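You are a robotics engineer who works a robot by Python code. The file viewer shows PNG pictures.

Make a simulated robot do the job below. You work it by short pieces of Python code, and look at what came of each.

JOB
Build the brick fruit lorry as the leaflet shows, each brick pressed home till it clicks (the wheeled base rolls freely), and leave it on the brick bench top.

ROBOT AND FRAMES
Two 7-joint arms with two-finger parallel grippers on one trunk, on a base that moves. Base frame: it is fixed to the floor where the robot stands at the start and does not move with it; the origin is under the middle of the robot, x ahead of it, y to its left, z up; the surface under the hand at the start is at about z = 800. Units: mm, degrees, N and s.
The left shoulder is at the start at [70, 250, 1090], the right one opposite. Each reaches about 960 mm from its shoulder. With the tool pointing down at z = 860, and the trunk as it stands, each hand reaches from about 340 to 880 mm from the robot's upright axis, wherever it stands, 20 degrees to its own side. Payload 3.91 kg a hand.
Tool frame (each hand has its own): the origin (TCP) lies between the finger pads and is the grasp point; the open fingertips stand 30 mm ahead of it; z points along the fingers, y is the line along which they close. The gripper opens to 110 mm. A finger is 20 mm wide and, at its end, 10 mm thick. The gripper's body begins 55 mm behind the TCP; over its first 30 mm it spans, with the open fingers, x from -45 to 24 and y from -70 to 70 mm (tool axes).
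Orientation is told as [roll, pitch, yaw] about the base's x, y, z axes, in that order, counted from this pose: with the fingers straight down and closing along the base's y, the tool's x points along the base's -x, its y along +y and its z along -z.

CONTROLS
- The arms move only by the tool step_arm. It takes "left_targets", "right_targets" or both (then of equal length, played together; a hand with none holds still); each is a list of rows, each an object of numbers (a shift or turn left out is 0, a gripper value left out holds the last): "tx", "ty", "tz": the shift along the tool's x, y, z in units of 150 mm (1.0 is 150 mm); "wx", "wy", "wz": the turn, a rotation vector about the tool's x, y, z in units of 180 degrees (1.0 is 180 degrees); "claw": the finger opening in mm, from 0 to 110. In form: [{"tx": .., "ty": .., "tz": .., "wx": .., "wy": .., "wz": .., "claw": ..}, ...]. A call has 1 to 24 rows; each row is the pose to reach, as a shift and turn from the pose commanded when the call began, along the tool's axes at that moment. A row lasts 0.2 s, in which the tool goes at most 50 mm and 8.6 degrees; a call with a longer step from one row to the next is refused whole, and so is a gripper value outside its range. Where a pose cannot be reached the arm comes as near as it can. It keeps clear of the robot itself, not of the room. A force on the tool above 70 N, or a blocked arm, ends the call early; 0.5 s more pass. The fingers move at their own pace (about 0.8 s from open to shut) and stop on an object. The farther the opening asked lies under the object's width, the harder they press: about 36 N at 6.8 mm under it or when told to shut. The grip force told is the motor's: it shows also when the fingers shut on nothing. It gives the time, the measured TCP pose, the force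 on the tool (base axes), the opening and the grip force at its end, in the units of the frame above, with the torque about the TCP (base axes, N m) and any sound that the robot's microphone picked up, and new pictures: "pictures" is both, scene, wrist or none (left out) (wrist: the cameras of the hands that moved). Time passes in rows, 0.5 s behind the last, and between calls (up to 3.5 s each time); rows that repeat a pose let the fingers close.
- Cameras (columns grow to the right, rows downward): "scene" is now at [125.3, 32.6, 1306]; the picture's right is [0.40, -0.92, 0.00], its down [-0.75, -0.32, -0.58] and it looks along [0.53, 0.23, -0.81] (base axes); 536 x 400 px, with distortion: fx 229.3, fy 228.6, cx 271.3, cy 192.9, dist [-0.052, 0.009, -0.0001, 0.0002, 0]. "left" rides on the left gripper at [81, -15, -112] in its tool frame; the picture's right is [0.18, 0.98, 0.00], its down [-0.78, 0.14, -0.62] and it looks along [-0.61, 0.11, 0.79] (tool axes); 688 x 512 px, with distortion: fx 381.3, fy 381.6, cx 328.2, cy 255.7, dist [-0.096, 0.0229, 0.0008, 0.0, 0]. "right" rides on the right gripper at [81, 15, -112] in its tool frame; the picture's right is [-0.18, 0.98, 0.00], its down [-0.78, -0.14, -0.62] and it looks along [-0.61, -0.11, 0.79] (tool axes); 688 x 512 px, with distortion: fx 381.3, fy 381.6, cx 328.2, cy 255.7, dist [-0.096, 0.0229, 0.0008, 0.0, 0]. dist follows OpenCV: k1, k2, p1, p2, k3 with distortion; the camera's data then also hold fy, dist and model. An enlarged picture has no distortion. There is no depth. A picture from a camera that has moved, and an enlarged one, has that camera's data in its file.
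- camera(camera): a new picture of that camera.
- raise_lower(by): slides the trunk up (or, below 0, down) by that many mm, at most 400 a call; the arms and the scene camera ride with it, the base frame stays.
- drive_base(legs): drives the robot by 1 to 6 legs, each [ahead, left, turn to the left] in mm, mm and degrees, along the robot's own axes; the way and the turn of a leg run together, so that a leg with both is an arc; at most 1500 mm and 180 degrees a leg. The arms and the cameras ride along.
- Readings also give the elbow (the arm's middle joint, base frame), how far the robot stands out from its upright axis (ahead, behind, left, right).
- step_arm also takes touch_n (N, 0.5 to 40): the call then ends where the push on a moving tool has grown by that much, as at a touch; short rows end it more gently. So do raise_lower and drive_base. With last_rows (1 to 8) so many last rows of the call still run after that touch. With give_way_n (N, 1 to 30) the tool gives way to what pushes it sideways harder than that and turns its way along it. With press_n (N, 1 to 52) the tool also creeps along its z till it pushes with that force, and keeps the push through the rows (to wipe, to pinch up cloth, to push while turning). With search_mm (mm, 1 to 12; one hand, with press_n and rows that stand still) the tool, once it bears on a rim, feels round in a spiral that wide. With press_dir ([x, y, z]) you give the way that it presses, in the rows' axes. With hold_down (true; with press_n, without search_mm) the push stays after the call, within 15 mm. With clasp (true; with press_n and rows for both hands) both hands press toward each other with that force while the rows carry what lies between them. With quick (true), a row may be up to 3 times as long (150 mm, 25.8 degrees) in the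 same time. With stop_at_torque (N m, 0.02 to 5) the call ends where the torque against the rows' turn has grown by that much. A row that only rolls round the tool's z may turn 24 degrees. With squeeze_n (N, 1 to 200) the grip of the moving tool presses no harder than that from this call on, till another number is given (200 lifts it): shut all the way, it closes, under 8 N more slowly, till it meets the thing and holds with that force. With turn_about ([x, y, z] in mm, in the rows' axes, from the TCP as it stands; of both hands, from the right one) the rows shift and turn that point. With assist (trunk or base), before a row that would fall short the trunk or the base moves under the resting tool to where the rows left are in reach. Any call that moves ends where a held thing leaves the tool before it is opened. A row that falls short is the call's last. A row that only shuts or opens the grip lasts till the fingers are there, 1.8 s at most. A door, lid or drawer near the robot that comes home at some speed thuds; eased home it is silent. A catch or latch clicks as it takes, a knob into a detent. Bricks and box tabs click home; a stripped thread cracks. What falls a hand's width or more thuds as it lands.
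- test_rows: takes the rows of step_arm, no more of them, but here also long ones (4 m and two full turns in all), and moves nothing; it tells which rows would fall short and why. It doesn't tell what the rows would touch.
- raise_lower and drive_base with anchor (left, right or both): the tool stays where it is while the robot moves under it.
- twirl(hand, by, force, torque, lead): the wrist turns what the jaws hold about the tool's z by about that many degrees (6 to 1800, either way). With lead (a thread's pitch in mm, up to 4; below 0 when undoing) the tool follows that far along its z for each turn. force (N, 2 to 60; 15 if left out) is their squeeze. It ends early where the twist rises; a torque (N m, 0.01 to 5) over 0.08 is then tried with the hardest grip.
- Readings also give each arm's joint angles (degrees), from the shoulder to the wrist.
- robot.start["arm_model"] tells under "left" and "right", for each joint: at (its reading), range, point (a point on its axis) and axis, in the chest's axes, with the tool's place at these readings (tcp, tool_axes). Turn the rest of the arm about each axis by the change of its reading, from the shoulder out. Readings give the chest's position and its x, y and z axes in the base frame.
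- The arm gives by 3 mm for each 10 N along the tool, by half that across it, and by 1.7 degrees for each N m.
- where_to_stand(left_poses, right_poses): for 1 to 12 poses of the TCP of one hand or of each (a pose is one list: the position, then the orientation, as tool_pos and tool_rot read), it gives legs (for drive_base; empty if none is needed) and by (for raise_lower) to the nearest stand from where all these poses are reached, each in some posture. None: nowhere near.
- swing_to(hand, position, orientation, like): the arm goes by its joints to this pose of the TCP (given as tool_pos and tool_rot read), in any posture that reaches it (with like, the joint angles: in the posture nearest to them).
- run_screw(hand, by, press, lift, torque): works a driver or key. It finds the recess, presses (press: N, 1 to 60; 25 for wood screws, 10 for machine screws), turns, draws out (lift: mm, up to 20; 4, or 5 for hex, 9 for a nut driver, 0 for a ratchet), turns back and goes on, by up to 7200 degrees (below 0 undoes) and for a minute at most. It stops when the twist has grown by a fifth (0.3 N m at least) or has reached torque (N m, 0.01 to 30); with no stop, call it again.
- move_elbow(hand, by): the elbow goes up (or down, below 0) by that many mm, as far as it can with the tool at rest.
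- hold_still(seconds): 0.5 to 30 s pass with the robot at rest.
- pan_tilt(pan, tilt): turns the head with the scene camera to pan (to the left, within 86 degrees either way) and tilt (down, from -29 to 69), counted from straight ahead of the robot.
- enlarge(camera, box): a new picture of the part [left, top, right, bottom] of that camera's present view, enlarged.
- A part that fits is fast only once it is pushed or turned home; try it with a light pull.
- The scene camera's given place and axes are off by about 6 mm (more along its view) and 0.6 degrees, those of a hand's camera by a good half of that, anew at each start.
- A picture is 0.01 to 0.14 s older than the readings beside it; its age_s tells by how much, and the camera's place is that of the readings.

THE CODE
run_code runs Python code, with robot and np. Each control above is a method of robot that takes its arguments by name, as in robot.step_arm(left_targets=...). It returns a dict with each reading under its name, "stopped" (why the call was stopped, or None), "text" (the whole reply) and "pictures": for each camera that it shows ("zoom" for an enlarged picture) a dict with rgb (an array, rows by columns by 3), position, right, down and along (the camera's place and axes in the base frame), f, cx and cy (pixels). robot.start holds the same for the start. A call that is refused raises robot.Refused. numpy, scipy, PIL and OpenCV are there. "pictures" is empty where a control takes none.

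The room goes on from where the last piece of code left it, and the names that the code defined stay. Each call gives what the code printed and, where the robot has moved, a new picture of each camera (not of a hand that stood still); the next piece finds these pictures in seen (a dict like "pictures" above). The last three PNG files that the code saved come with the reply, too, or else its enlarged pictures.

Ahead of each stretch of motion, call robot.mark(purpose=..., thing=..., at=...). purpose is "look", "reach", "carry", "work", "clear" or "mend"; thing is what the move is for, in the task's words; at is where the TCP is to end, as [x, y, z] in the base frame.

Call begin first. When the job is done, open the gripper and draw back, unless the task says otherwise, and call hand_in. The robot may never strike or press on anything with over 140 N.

Request:
begin()

```text
The code runs in /workdir/runs/start0.
time_s: 0.0
left_tool_pos: [512.4, 463.6, 1110.4]
left_tool_rot: [-0.1, 0.1, 0.1]
left_contact_force: [-0.4, 0.5, 0.2]
left_wrist_torque: [0.02, 0.06, 0.0]
left_width: 109.9
left_grasp_force: 0.1
left_joint angles: [108.3, 70.3, -80.3, 99.0, 101.0, -115.3, 31.7]
left_elbow: [212.8, 621.7, 1139.0]
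right_tool_pos: [660.5, 26.1, 1108.9]
right_tool_rot: [-0.1, 0.2, 0.1]
right_contact_force: [-0.5, 0.8, 0.3]
right_wrist_torque: [-0.02, 0.02, 0.01]
right_width: 110.1
right_grasp_force: 0.0
right_joint angles: [103.0, 5.1, -77.0, 62.1, -84.9, 108.3, -120.8]
right_elbow: [455.3, -264.0, 1183.6]
trunk travel left (down, up): [-525.0, 415.0]
robot x, y, heading: [1.5, 2.6, 0.0]
stands out: [714.0, 290.0, 695.0, 345.0]
chest position: [3.6, 2.9, 1088.5]
chest axes: [[1.0, 0.0, -0.004], [0.0, 1.0, -0.0018], [0.004, 0.0018, 1.0]]
head pan, tilt: [23.4, 54.2]
at 0 s; pictures: scene, right, left
```

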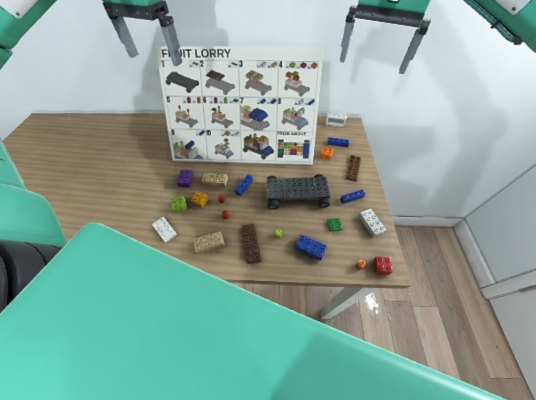

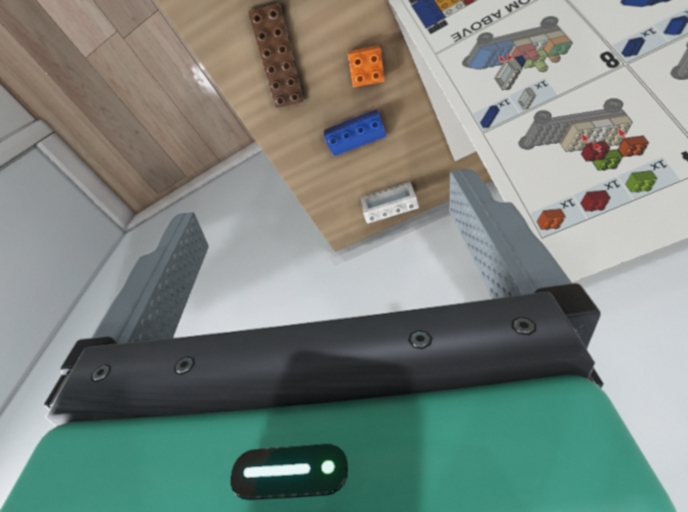

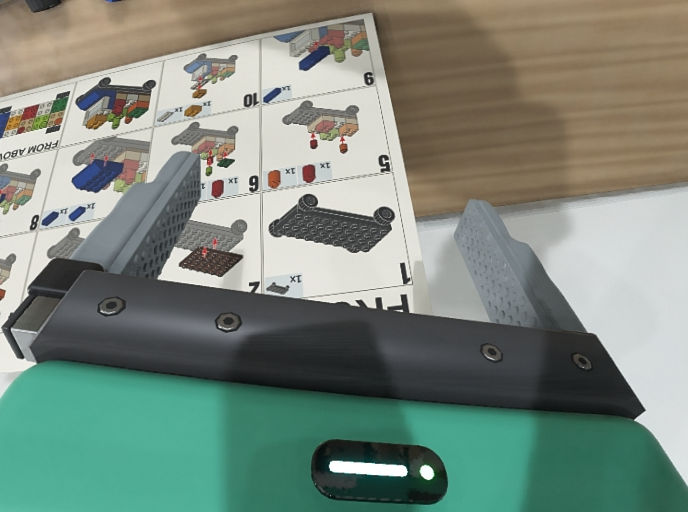

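```python
import PIL.Image as I, cv2
print(robot.start.keys())
print(robot.start['arm_model'])
for k,v in robot.start['pictures'].items():
    print(k,{a:b for a,b in v.items() if a!='rgb'})
r=robot.enlarge(camera='scene',box=[155,40,330,170])
print(r['text']); z=r['pictures']['zoom']; print(z['rgb'].shape,{a:b for a,b in z.items() if a!='rgb'})
```

```text
dict_keys(['stopped', 'text', 'time_s', 'left_tool_pos', 'left_tool_rot', 'left_contact_force', 'left_wrist_torque', 'left_width', 'left_grasp_force', 'left_joint angles', 'left_elbow', 'right_tool_pos', 'right_tool_rot', 'right_contact_force', 'right_wrist_torque', 'right_width', 'right_grasp_force', 'right_joint angles', 'right_elbow', 'trunk travel left (down, up)', 'robot x, y, heading', 'stands out', 'chest position', 'chest axes', 'head pan, tilt', 'pictures', 'arm_model'])
{'left': {'at': [108.32, 70.3, -80.28, 99.0, 101.04, -115.34, 31.72], 'range': [[-66.0, 170.0], [-23.0, 147.0], [-147.0, 147.0], [2.0, 144.0], [-164.0, 164.0], [-115.0, 115.0], [-172.0, 172.0]], 'point': [[65.6, 172.4, 0.9], [65.6, 248.0, 1.1], [104.0, 361.0, 14.1], [210.0, 617.8, 53.7], [309.6, 579.0, 108.5], [502.3, 459.2, 217.2], [502.6, 459.3, 162.2]], 'axis': [[0.0, -1.0, -0.0018], [-0.3182, -0.0017, 0.948], [-0.3196, -0.9413, -0.109], [0.4643, -0.0553, -0.884], [-0.7659, 0.4763, -0.432], [-0.5256, -0.8507, -0.0061], [-0.007, -0.0029, 1.0]], 'slides': [False, False, False, False, False, False, False], 'tcp': [503.6, 459.7, 27.2], 'tool_axes': [[-1.0, -0.0001, -0.007], [-0.0001, 1.0, 0.0029], [0.007, 0.0029, -1.0]]}, 'right': {'at': [102.99, 5.09, -77.01, 62.06, -84.94, 108.27, -120.75], 'range': [[-66.0, 170.0], [-23.0, 147.0], [-147.0, 147.0], [2.0, 144.0], [-164.0, 164.0], [-115.0, 115.0], [-172.0, 172.0]], 'point': [[65.6, -176.4, 0.3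], [65.6, -252.0, 0.1], [182.0, -262.7, 27.4], [454.2, -268.3, 96.0], [528.2, -182.4, 135.5], [649.8, 22.7, 215.8], [650.2, 22.8, 160.8]], 'axis': [[0.0, -1.0, -0.0018], [0.2287, 0.0018, -0.9735], [0.9697, -0.0892, 0.2276], [-0.2422, -0.2257, 0.9436], [0.4833, 0.8153, 0.319], [-0.8594, 0.5113, -0.0048], [0.0071, 0.0026, -1.0]], 'slides': [False, False, False, False, False, False, False], 'tcp': [651.1, 23.2, 25.8], 'tool_axes': [[-1.0, 0.0, -0.0071], [0.0, 1.0, 0.0026], [0.0071, 0.0026, -1.0]]}}
scene {'position': array([ 125.3,   32.6, 1306. ]), 'right': array([ 3.964e-01, -9.181e-01,  1.000e-04]), 'down': array([-0.7472, -0.3227, -0.581 ]), 'along': array([ 0.5335,  0.2303, -0.8139]), 'f': 229.3, 'cx': 271.3, 'cy': 192.9, 'fy': 228.6, 'dist': array([-0.052 ,  0.009 , -0.0001,  0.0002,  0.    ]), 'model': 'radial', 'age_s': 0.035}
right {'position': array([ 578.7,   42.6, 1221.3]), 'right': array([ 0.1783,  0.984 , -0.0018]), 'down': array([ 0.7759, -0.1395,  0.6153]), 'along': array([ 0.6052, -0.111 , -0.7882]), 'f': 381.3, 'cx': 328.2, 'cy': 255.7, 'fy': 381.6, 'dist': array([-0.096 ,  0.0229,  0.0008,  0.    ,  0.    ]), 'model': 'radial', 'age_s': 0.046}
left {'position': array([ 433.5,  448.7, 1222.6]), 'right': array([-0.1776,  0.9841, -0.0027]), 'down': array([0.7763, 0.1418, 0.6142]), 'along': array([ 0.6048,  0.107 , -0.7892]), 'f': 381.3, 'cx': 328.2, 'cy': 255.7, 'fy': 381.6, 'dist': array([-0.096 ,  0.0229,  0.0008,  0.    ,  0.    ]), 'model': 'radial', 'age_s': 0.025}
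2.91 times; it has an f, cx and cy of its own
(396, 536, 3) {'position': array([ 125.3,   32.6, 1306. ]), 'right': array([ 3.964e-01, -9.181e-01,  1.000e-04]), 'down': array([-0.7472, -0.3227, -0.581 ]), 'along': array([ 0.5335,  0.2303, -0.8139]), 'f': 668.3, 'cx': 355.7, 'cy': 462.6, 'age_s': 0.035}
at 0 s; pictures: 002_zoom.png
```

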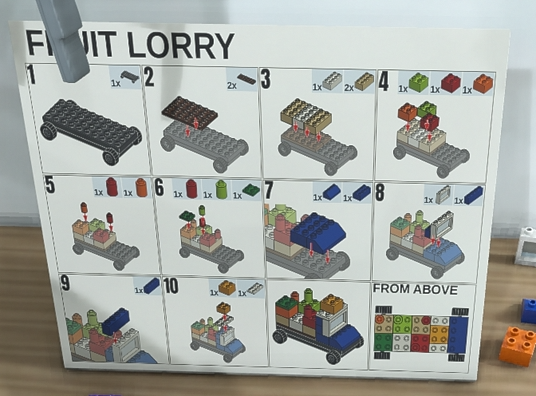

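```python
def zoom(cam,box):
    r=robot.enlarge(camera=cam,box=box); return r['pictures']['zoom']
def save(name,im,s=1):
    im=I.fromarray(im)
    if s!=1: im=im.resize((int(im.width*s),int(im.height*s)),I.LANCZOS)
    im.save(name)
Z={}
Z[1]=zoom('scene',[160,56,245,104]);Z[2]=zoom('scene',[238,56,323,104]);Z[3]=zoom('scene',[163,93,248,138])
for k in (1,2,3): print(Z[k]['rgb'].shape, Z[k]['f']); save(f'l{k}.png',Z[k]['rgb'],2.5)
```

```text
(396, 536, 3) 1395.2
(396, 536, 3) 1417.1
(396, 536, 3) 1408.3
at 0 s; pictures: l1.png, l2.png, l3.png
```

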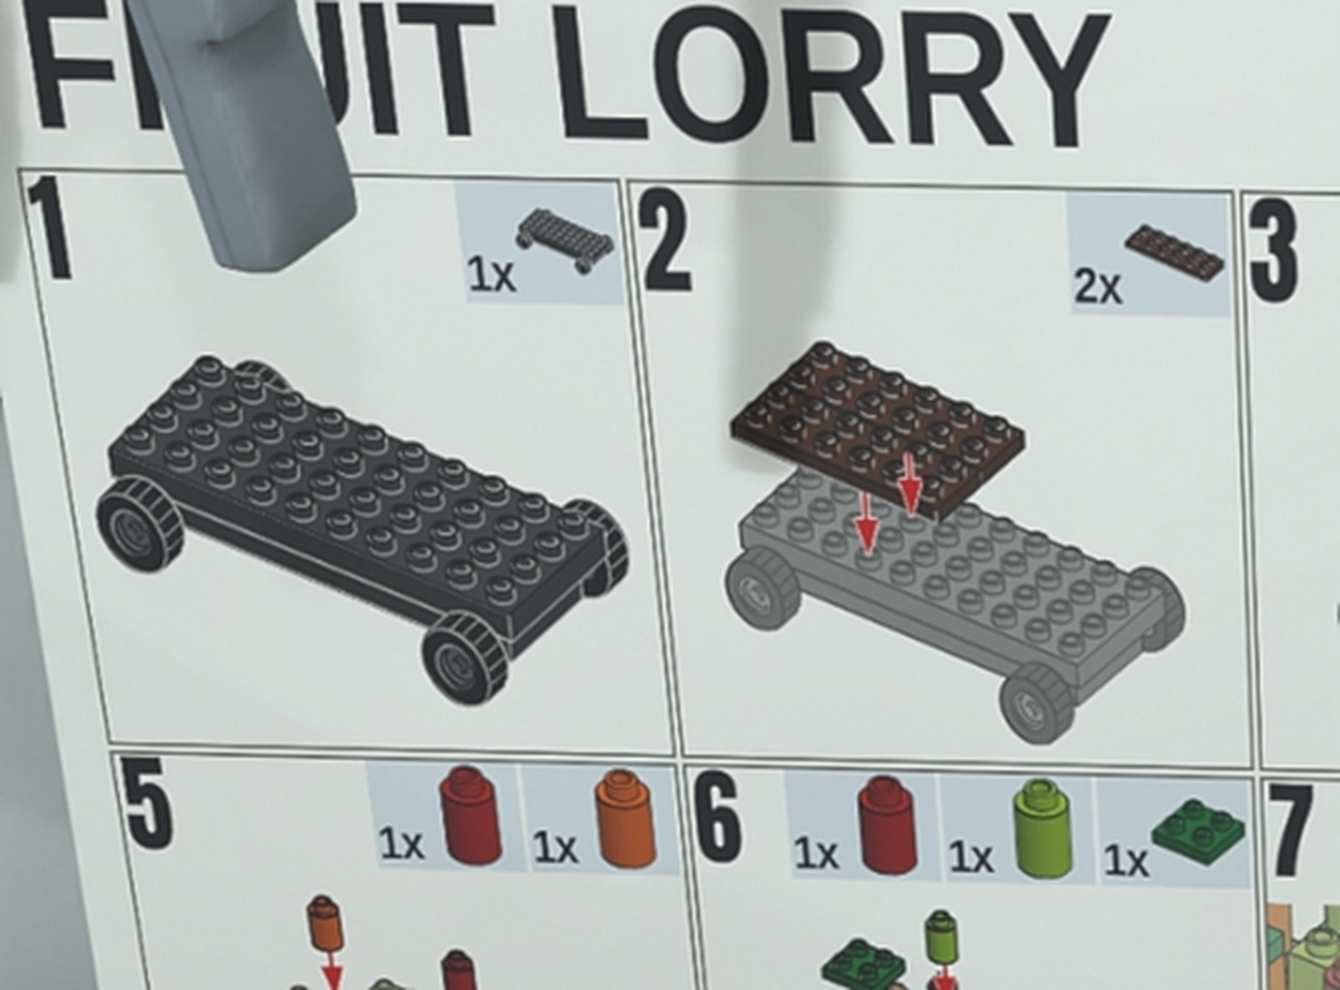

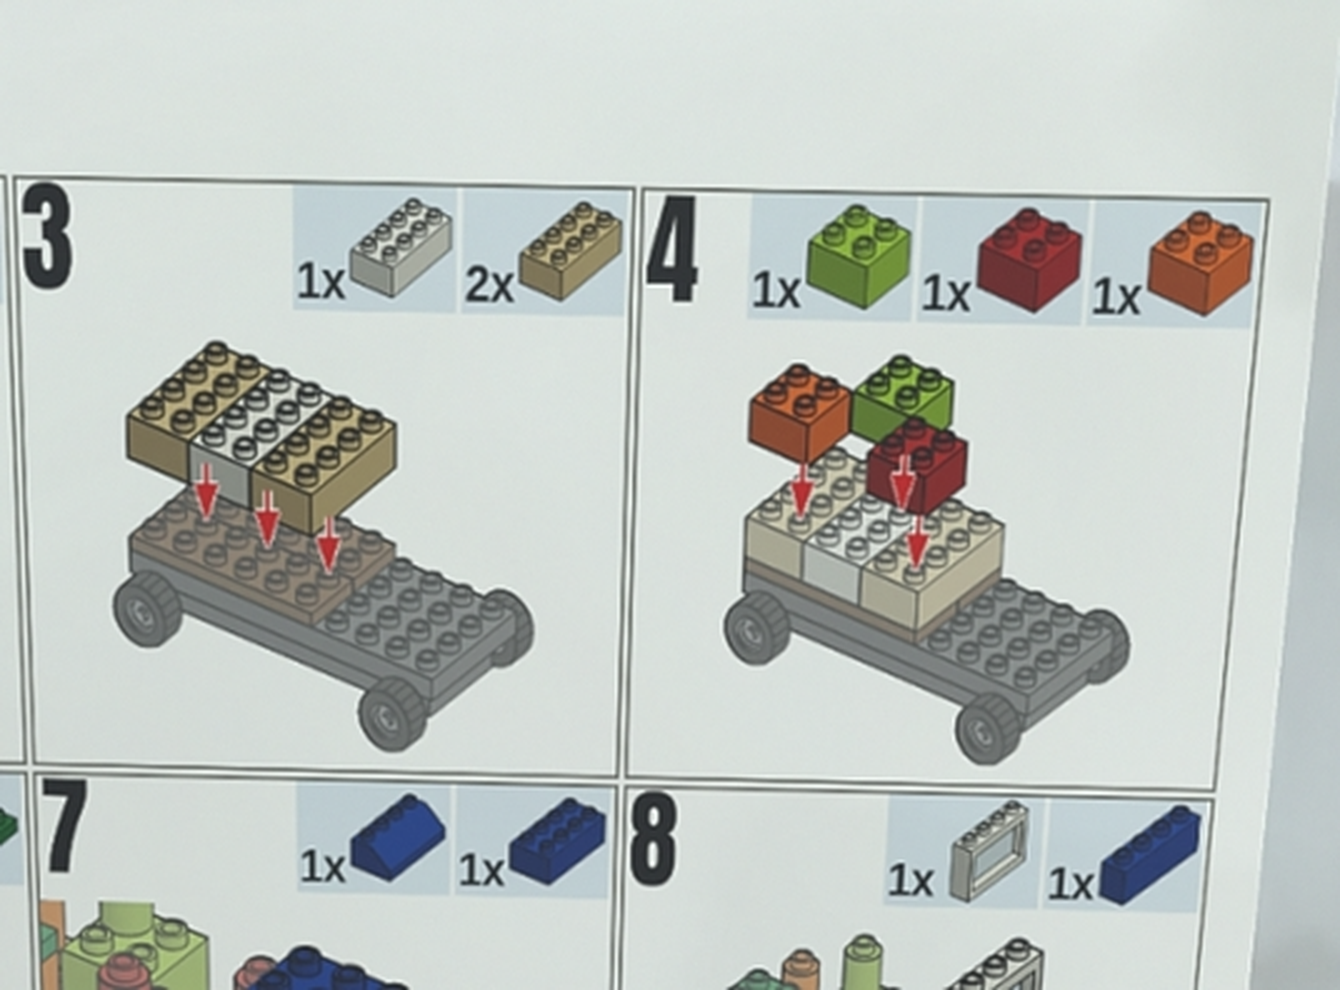

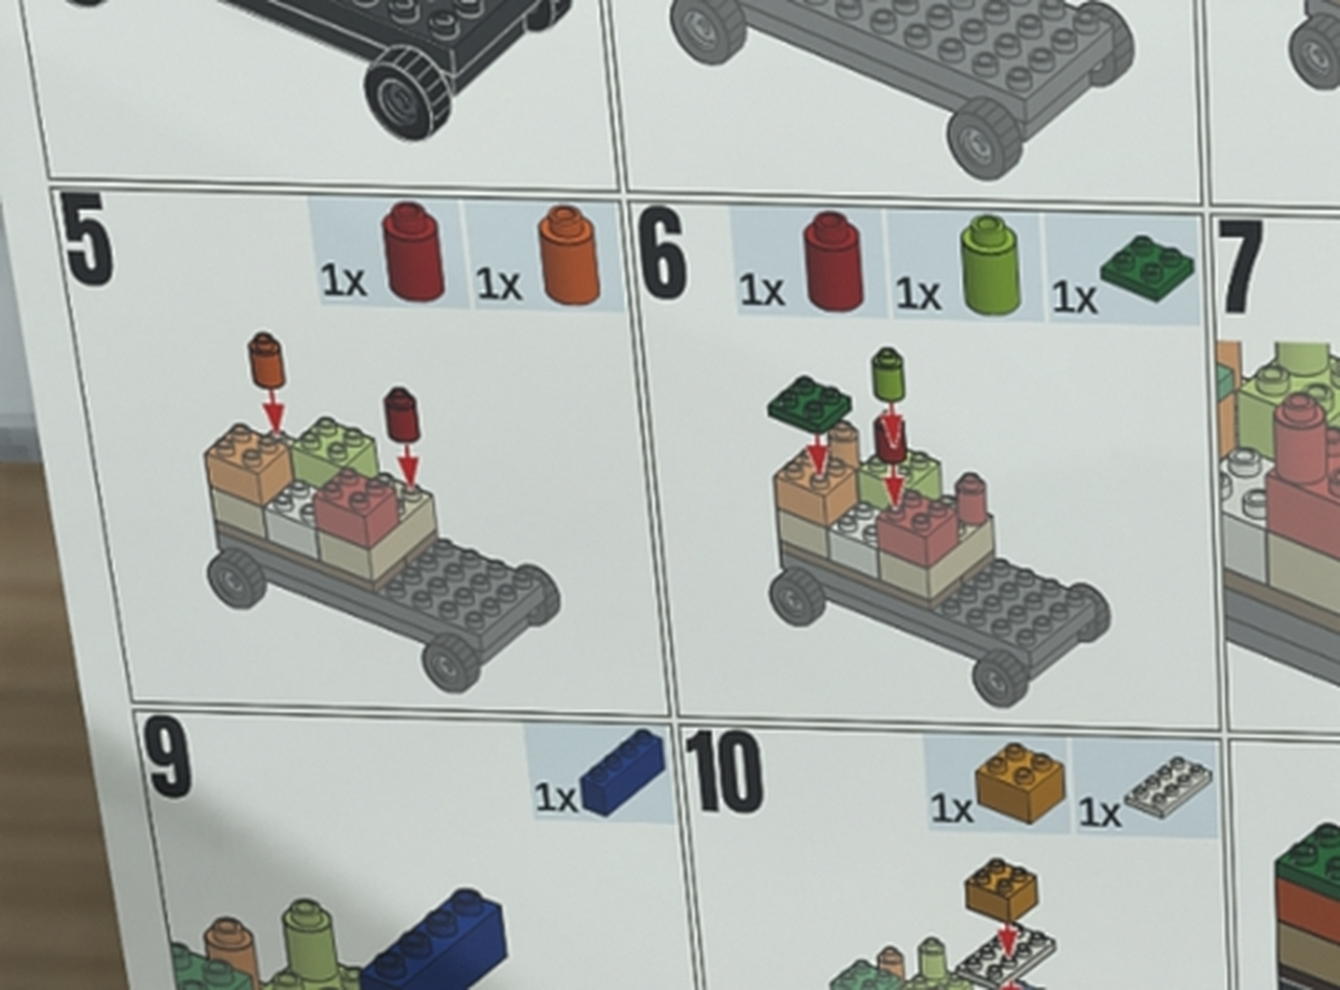

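```python
Z[4]=zoom('scene',[236,95,320,140]);Z[5]=zoom('scene',[165,122,245,168]);Z[6]=zoom('scene',[236,122,320,168])
for k in (4,5,6): print(Z[k]['rgb'].shape, Z[k]['f']); save(f'l{k}.png',Z[k]['rgb'],2.5)
```

```text
(396, 536, 3) 1445.9
(396, 536, 3) 1505.5
(396, 536, 3) 1453.7
at 0 s; pictures: l4.png, l5.png, l6.png
```

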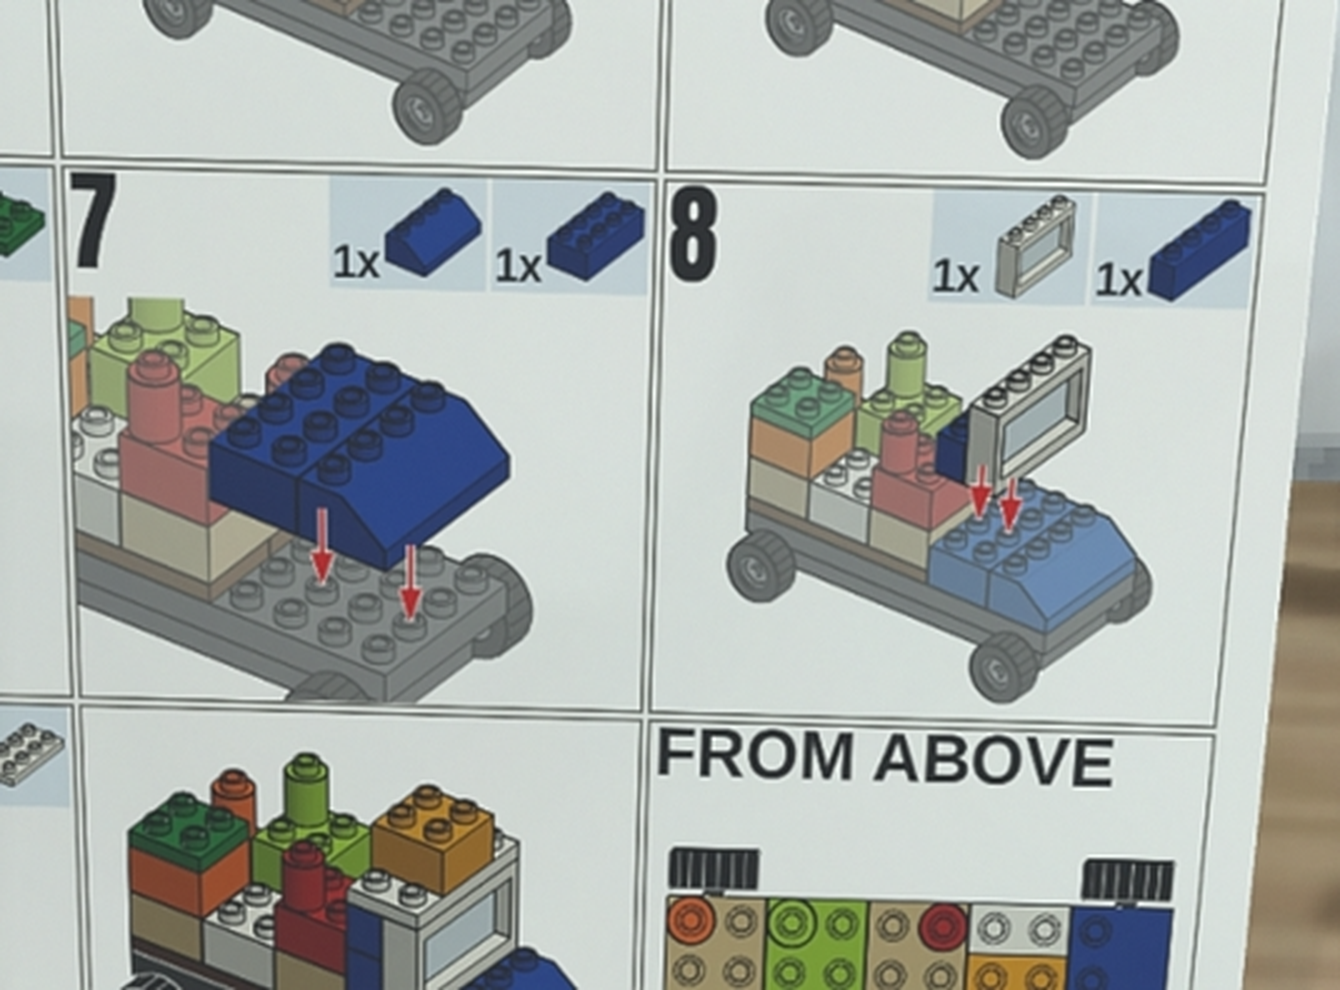

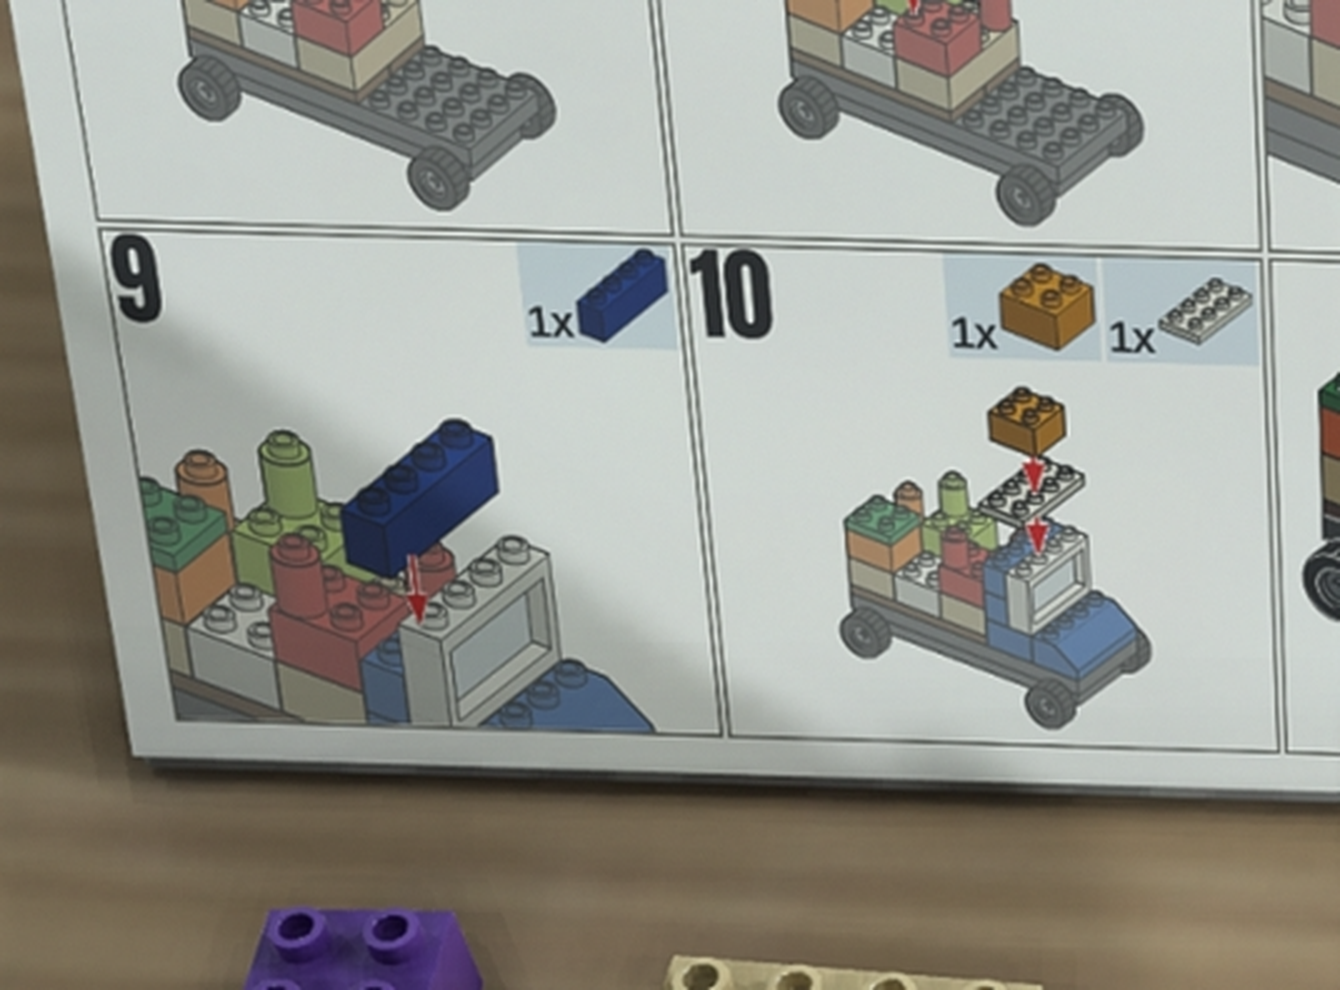

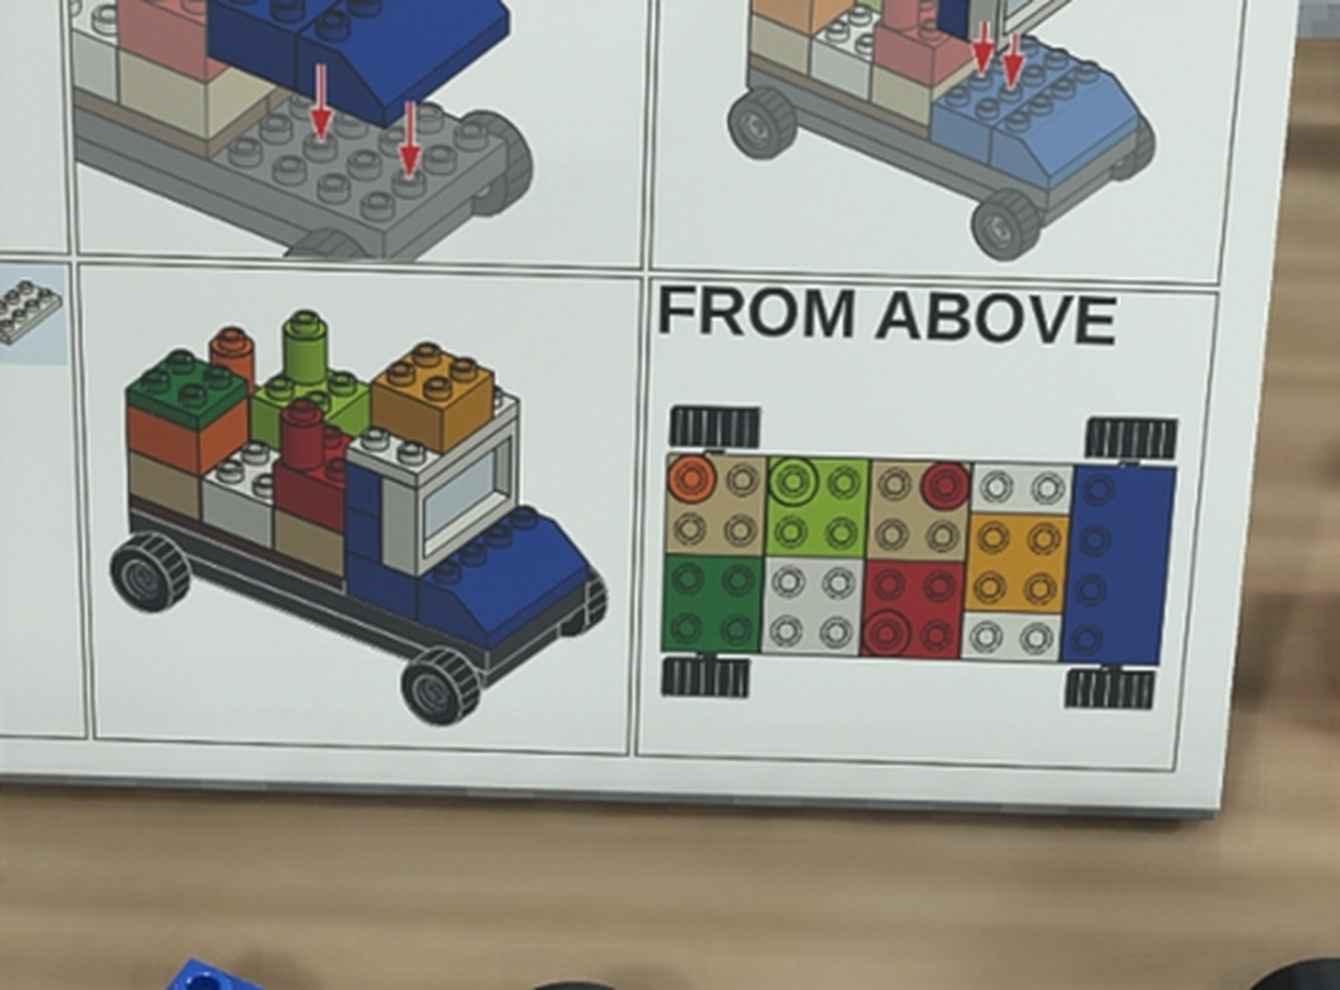

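```python
Z[7]=zoom('scene',[145,160,265,250]);Z[8]=zoom('scene',[230,165,400,290]);Z[9]=zoom('scene',[290,105,400,200])
for k in (7,8,9): print(Z[k]['rgb'].shape, Z[k]['f']); save(f'l{k}.png',Z[k]['rgb'],2.5)
```

```text
(396, 536, 3) 987.0
(396, 536, 3) 707.2
(396, 536, 3) 930.8
at 0 s; pictures: l7.png, l8.png, l9.png
```

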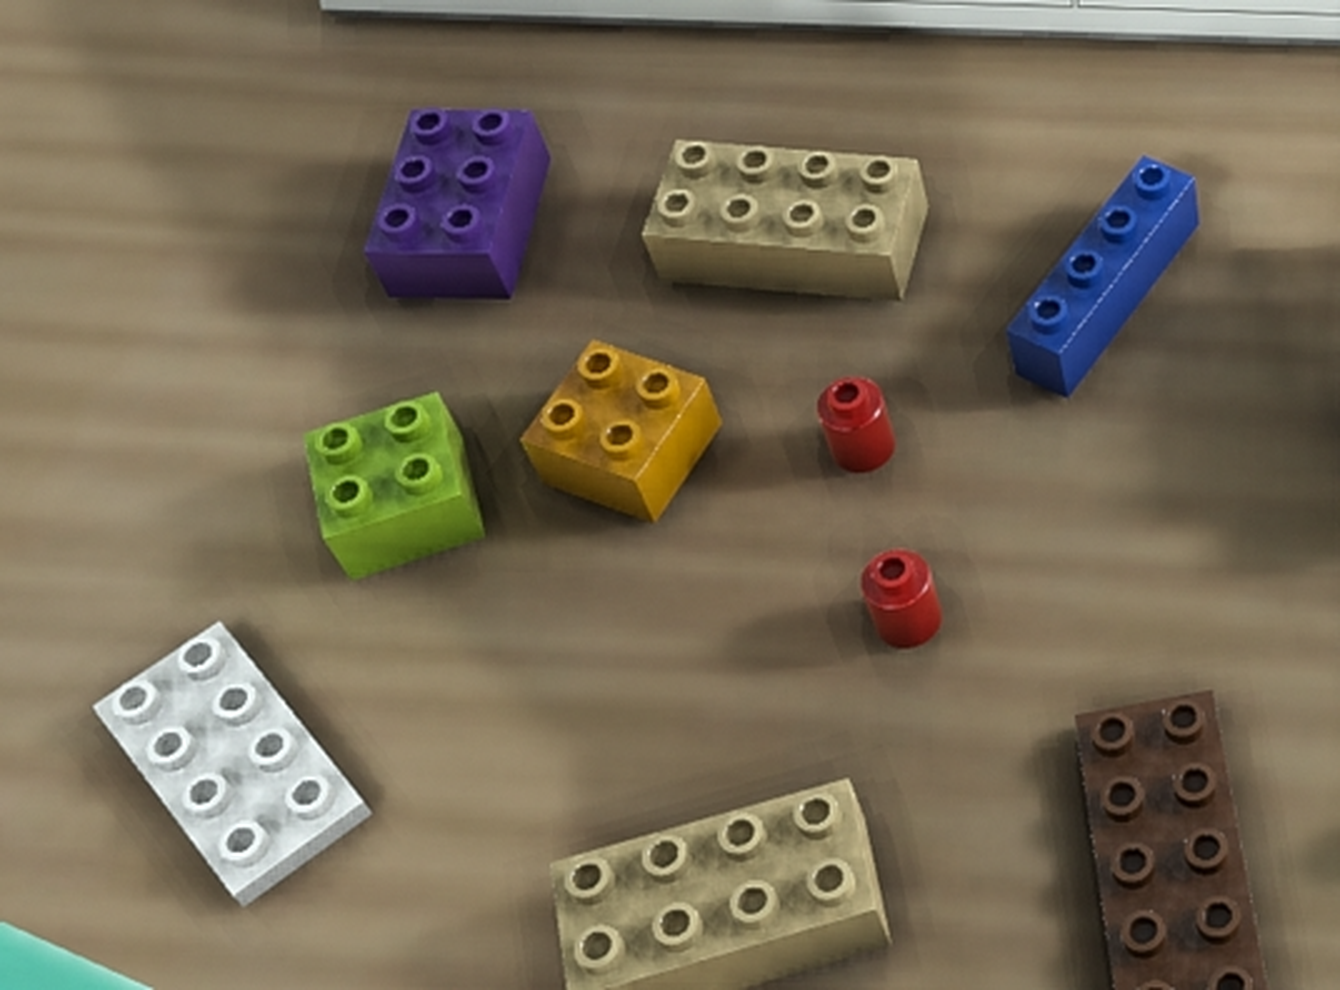

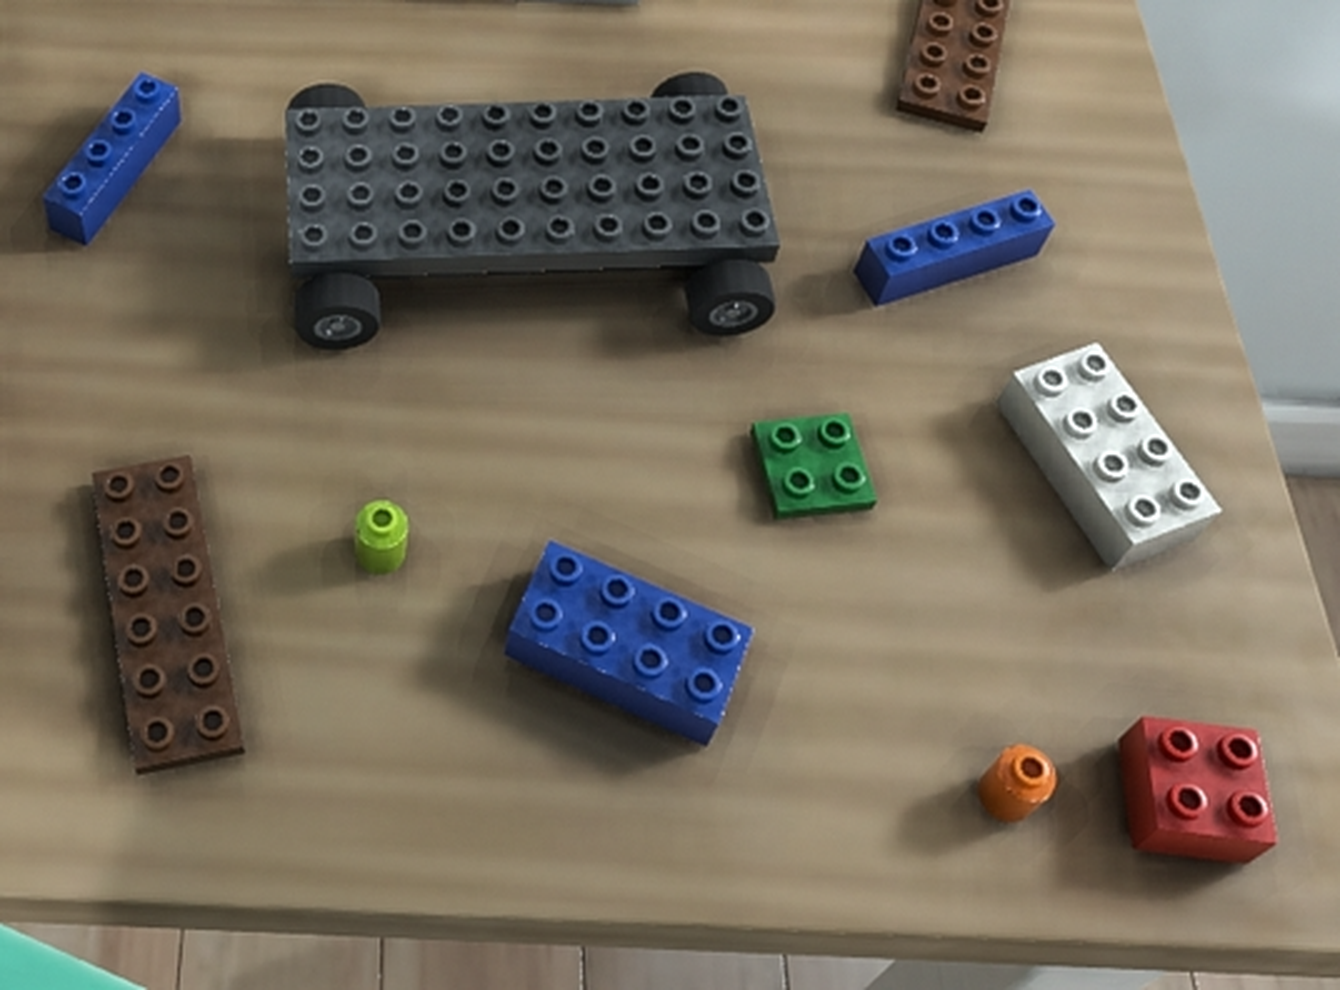

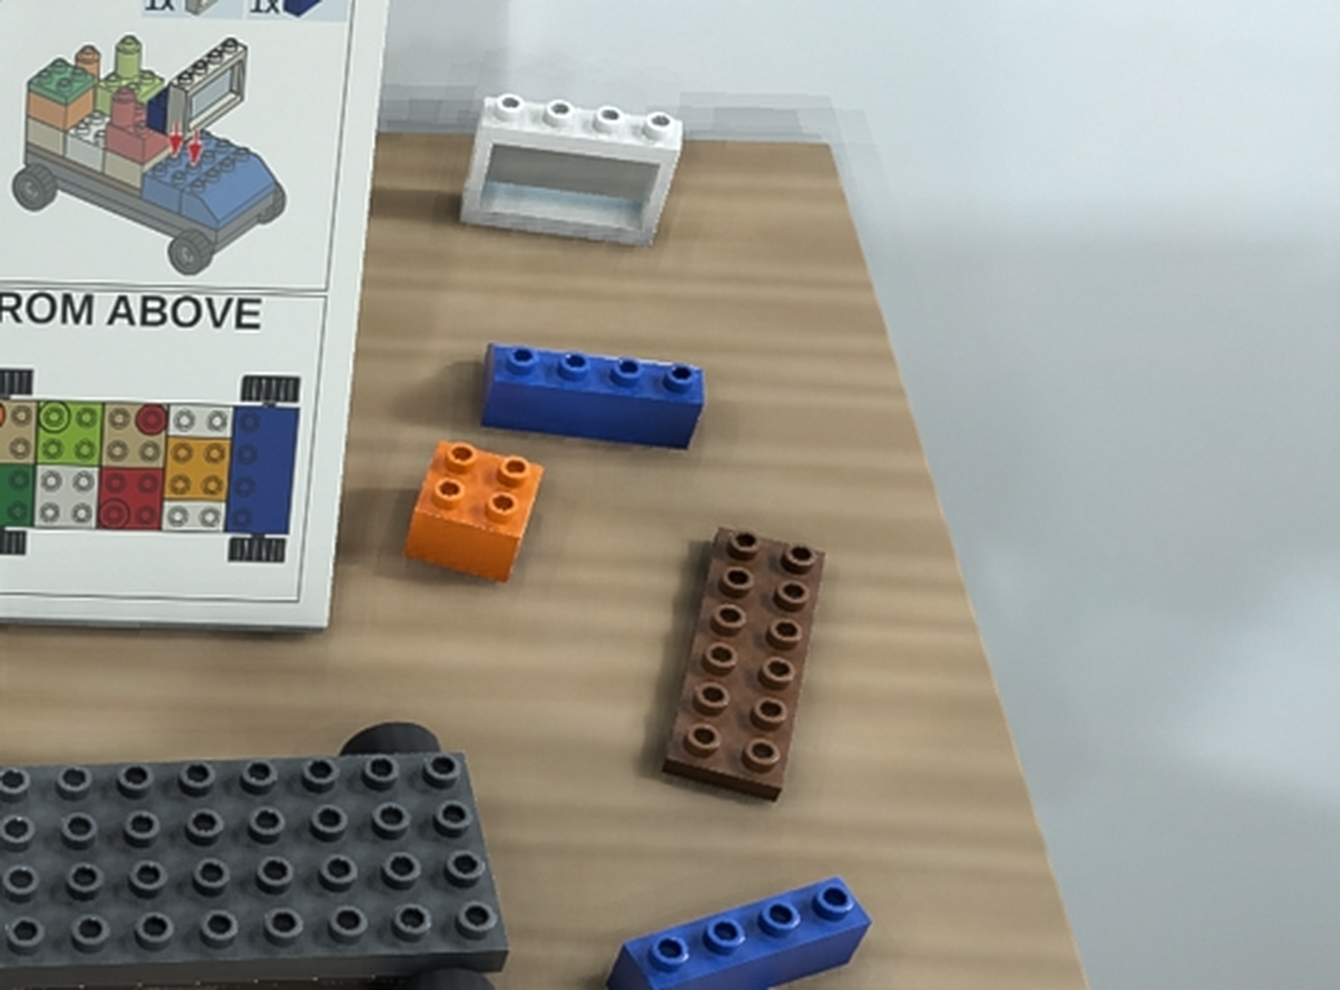

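```python
Z['base']=zoom('scene',[256,160,342,222])
Z['r1']=zoom('right',[235,0,435,150])
Z['r2']=zoom('right',[420,160,600,300])
for k in ('base','r1','r2'): print(Z[k]['rgb'].shape, Z[k]['f']); save(f'z{k}.png',Z[k]['rgb'],2)
```

```text
(396, 536, 3) 1421.6
(510, 688, 3) 1195.6
(510, 688, 3) 1318.1
at 0 s; pictures: zbase.png, zr1.png, zr2.png
```

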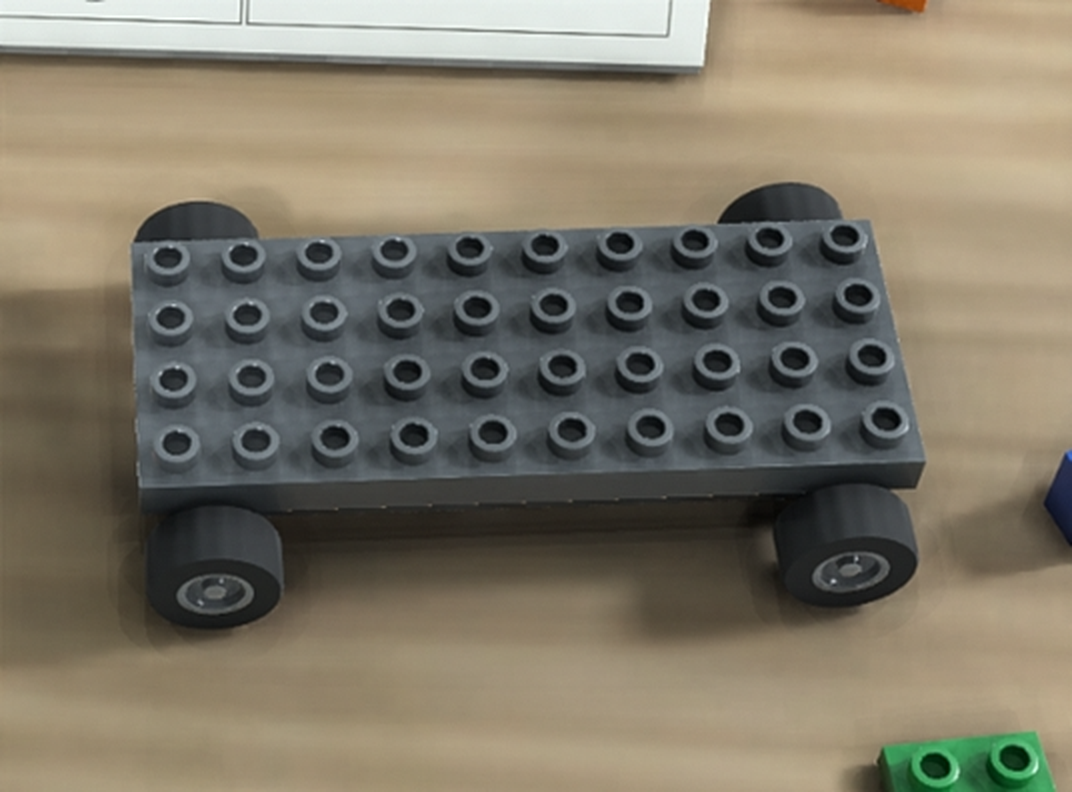

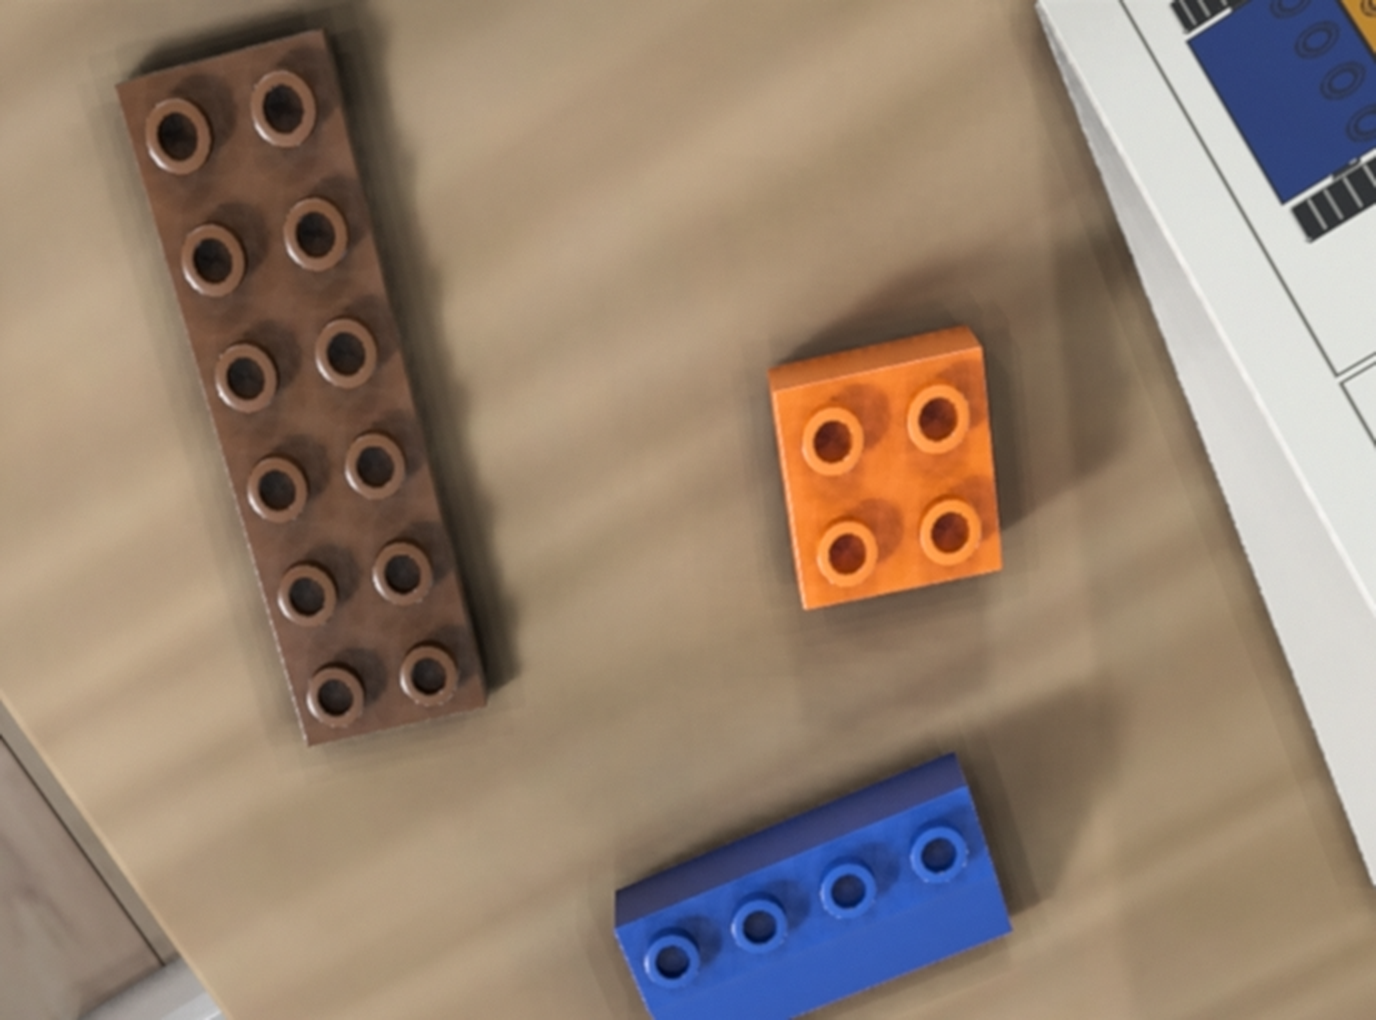

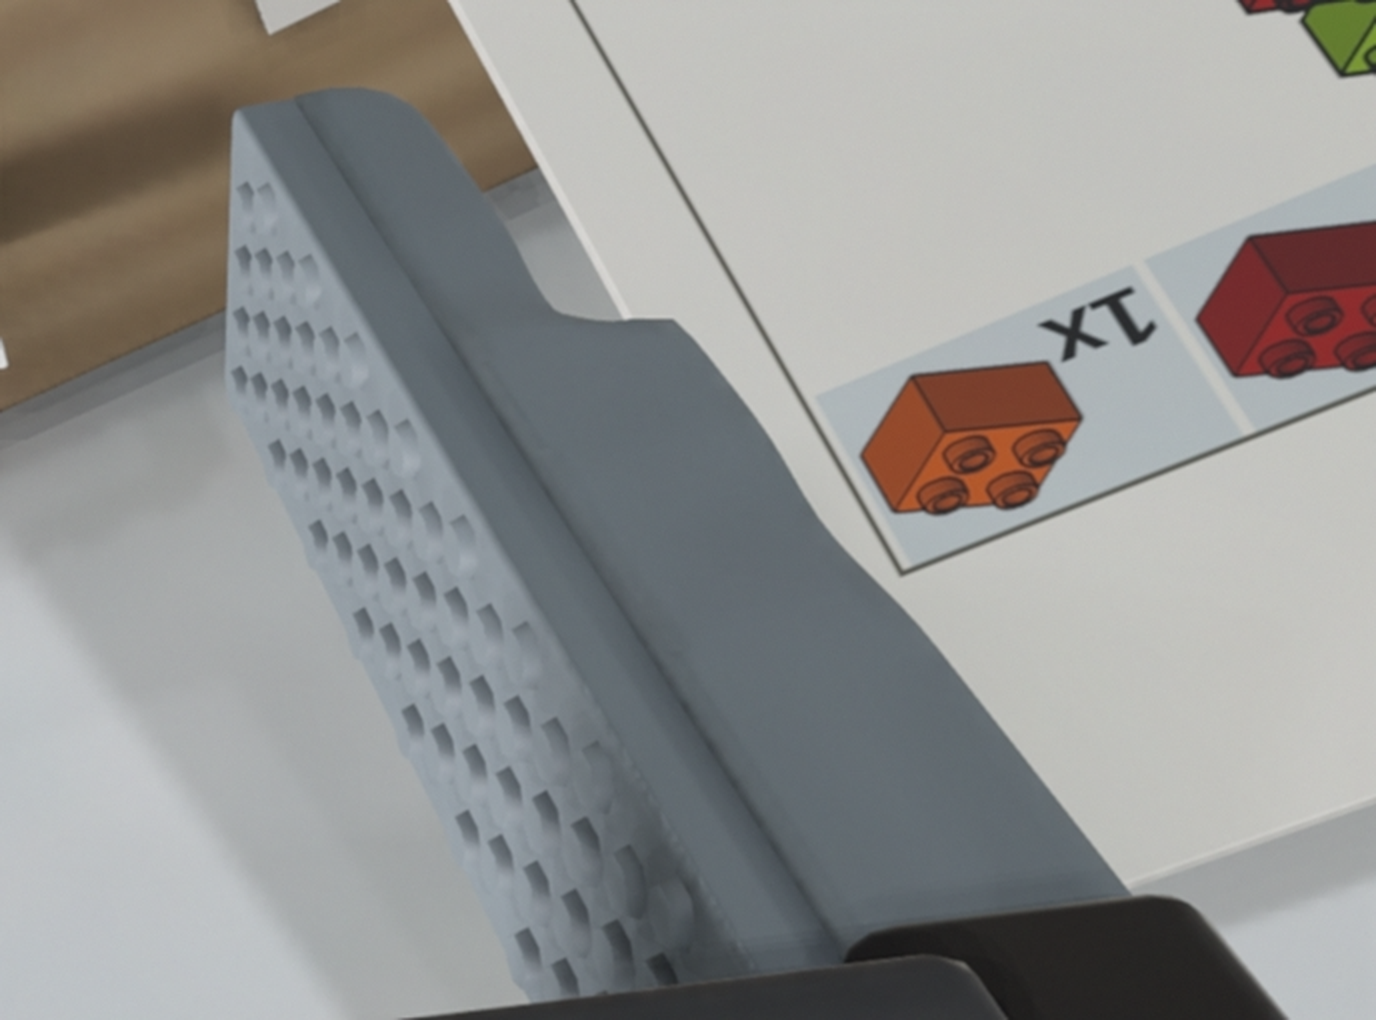

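```python
from scipy.spatial.transform import Rotation as Ro
from scipy.optimize import least_squares
from scipy import ndimage as ndi
np.set_printoptions(precision=2,suppress=True,linewidth=160)
def camR(c):
    M=np.array([c['right'],c['down'],c['along']],float); U,_,V=np.linalg.svd(M); return U@V
def proj(c,P):
    P=np.asarray(P,float); Q=(P-c['position'])@camR(c).T
    x=Q[...,0]/Q[...,2]; y=Q[...,1]/Q[...,2]
    if 'dist' in c:
        k1,k2,p1,p2,k3=c['dist']; r2=x*x+y*y; k=1+k1*r2+k2*r2*r2+k3*r2**3
        x,y=x*k+2*p1*x*y+p2*(r2+2*x*x), y*k+p1*(r2+2*y*y)+2*p2*x*y
    return np.stack([c['f']*x+c['cx'],c.get('fy',c['f'])*y+c['cy']],-1)
def ray(c,uv):
    uv=np.asarray(uv,float); x=(uv[...,0]-c['cx'])/c['f']; y=(uv[...,1]-c['cy'])/c.get('fy',c['f'])
    if 'dist' in c:
        k1,k2,p1,p2,k3=c['dist']; x0,y0=x.copy(),y.copy()
        for _ in range(20):
            r2=x*x+y*y; k=1+k1*r2+k2*r2*r2+k3*r2**3
            x,y=(x0-2*p1*x*y-p2*(r2+2*x*x))/k,(y0-p1*(r2+2*y*y)-2*p2*x*y)/k
    return np.stack([x,y,np.ones_like(x)],-1)@camR(c)
def hit(c,uv,z):
    d=ray(c,uv); t=(z-c['position'][2])/d[...,2]; return c['position']+d*t[...,None]
def tri(obs):
    A=np.zeros((3,3));b=np.zeros(3)
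    for c,uv in obs:
        d=ray(c,uv); d/=np.linalg.norm(d); M=np.eye(3)-np.outer(d,d); A+=M; b+=M@c['position']
    return np.linalg.solve(A,b)
P=[]
for a,b in [((703,737),(283,108)),((761,753),(177,135)),((744,543),(428,675)),((801,556),(334,695)),((461,456),(949,531)),((514,468),(847,552)),((449,489),(938,418)),((503,502),(832,440))]:
    p=tri([(Z[9],np.array(a)/2.5),(Z['r1'],np.array(b)/2)]); P.append(p); print(p, proj(Z[9],p)*2.5-a)
P=np.array(P); print(np.linalg.norm(P[0]-P[2])/5,np.linalg.norm(P[1]-P[3])/5,np.linalg.norm(P[0]-P[1]))
for z in (820,830,840):
    q=hit(Z['base'],np.array([[168,258],[845,238],[176,440],[884,419]])/2,z); print(z,q,np.linalg.norm(q[0]-q[1])/9,np.linalg.norm(q[2]-q[3])/9,np.linalg.norm(q[0]-q[2])/3)
```

```text
[601.49 -11.01 802.57] [18.04  2.79]
[601.85 -27.14 803.09] [18.53  2.32]
[682.14  -7.3  802.69] [21.25  2.51]
[682.02 -23.58 804.22] [20.59  1.79]
[674.23  79.83 810.67] [19.22  6.03]
[673.89  63.53 812.45] [19.81  5.42]
[657.7   79.44 811.87] [18.67  5.95]
[657.44  63.   813.37] [19.26  5.37]
16.148733145133868 16.05210412137223 16.14079169215869
820 [[481.67 191.72 820.  ]
 [545.89  57.23 820.  ]
 [437.72 170.68 820.  ]
 [501.62  36.32 820.  ]] 16.560041907480915 16.531398941417553 16.241211820879187
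830 [[474.34 188.45 830.  ]
 [537.24  56.72 830.  ]
 [431.29 167.84 830.  ]
 [493.88  36.24 830.  ]] 16.21930030444633 16.1912466998246 15.907030507692404
840 [[467.   185.17 840.  ]
 [528.58  56.21 840.  ]
 [424.86 165.   840.  ]
 [486.13  36.17 840.  ]] 15.878558701411741 15.851094458231646 15.572849194505574
at 0 s; pictures: none, as the robot has not moved
```

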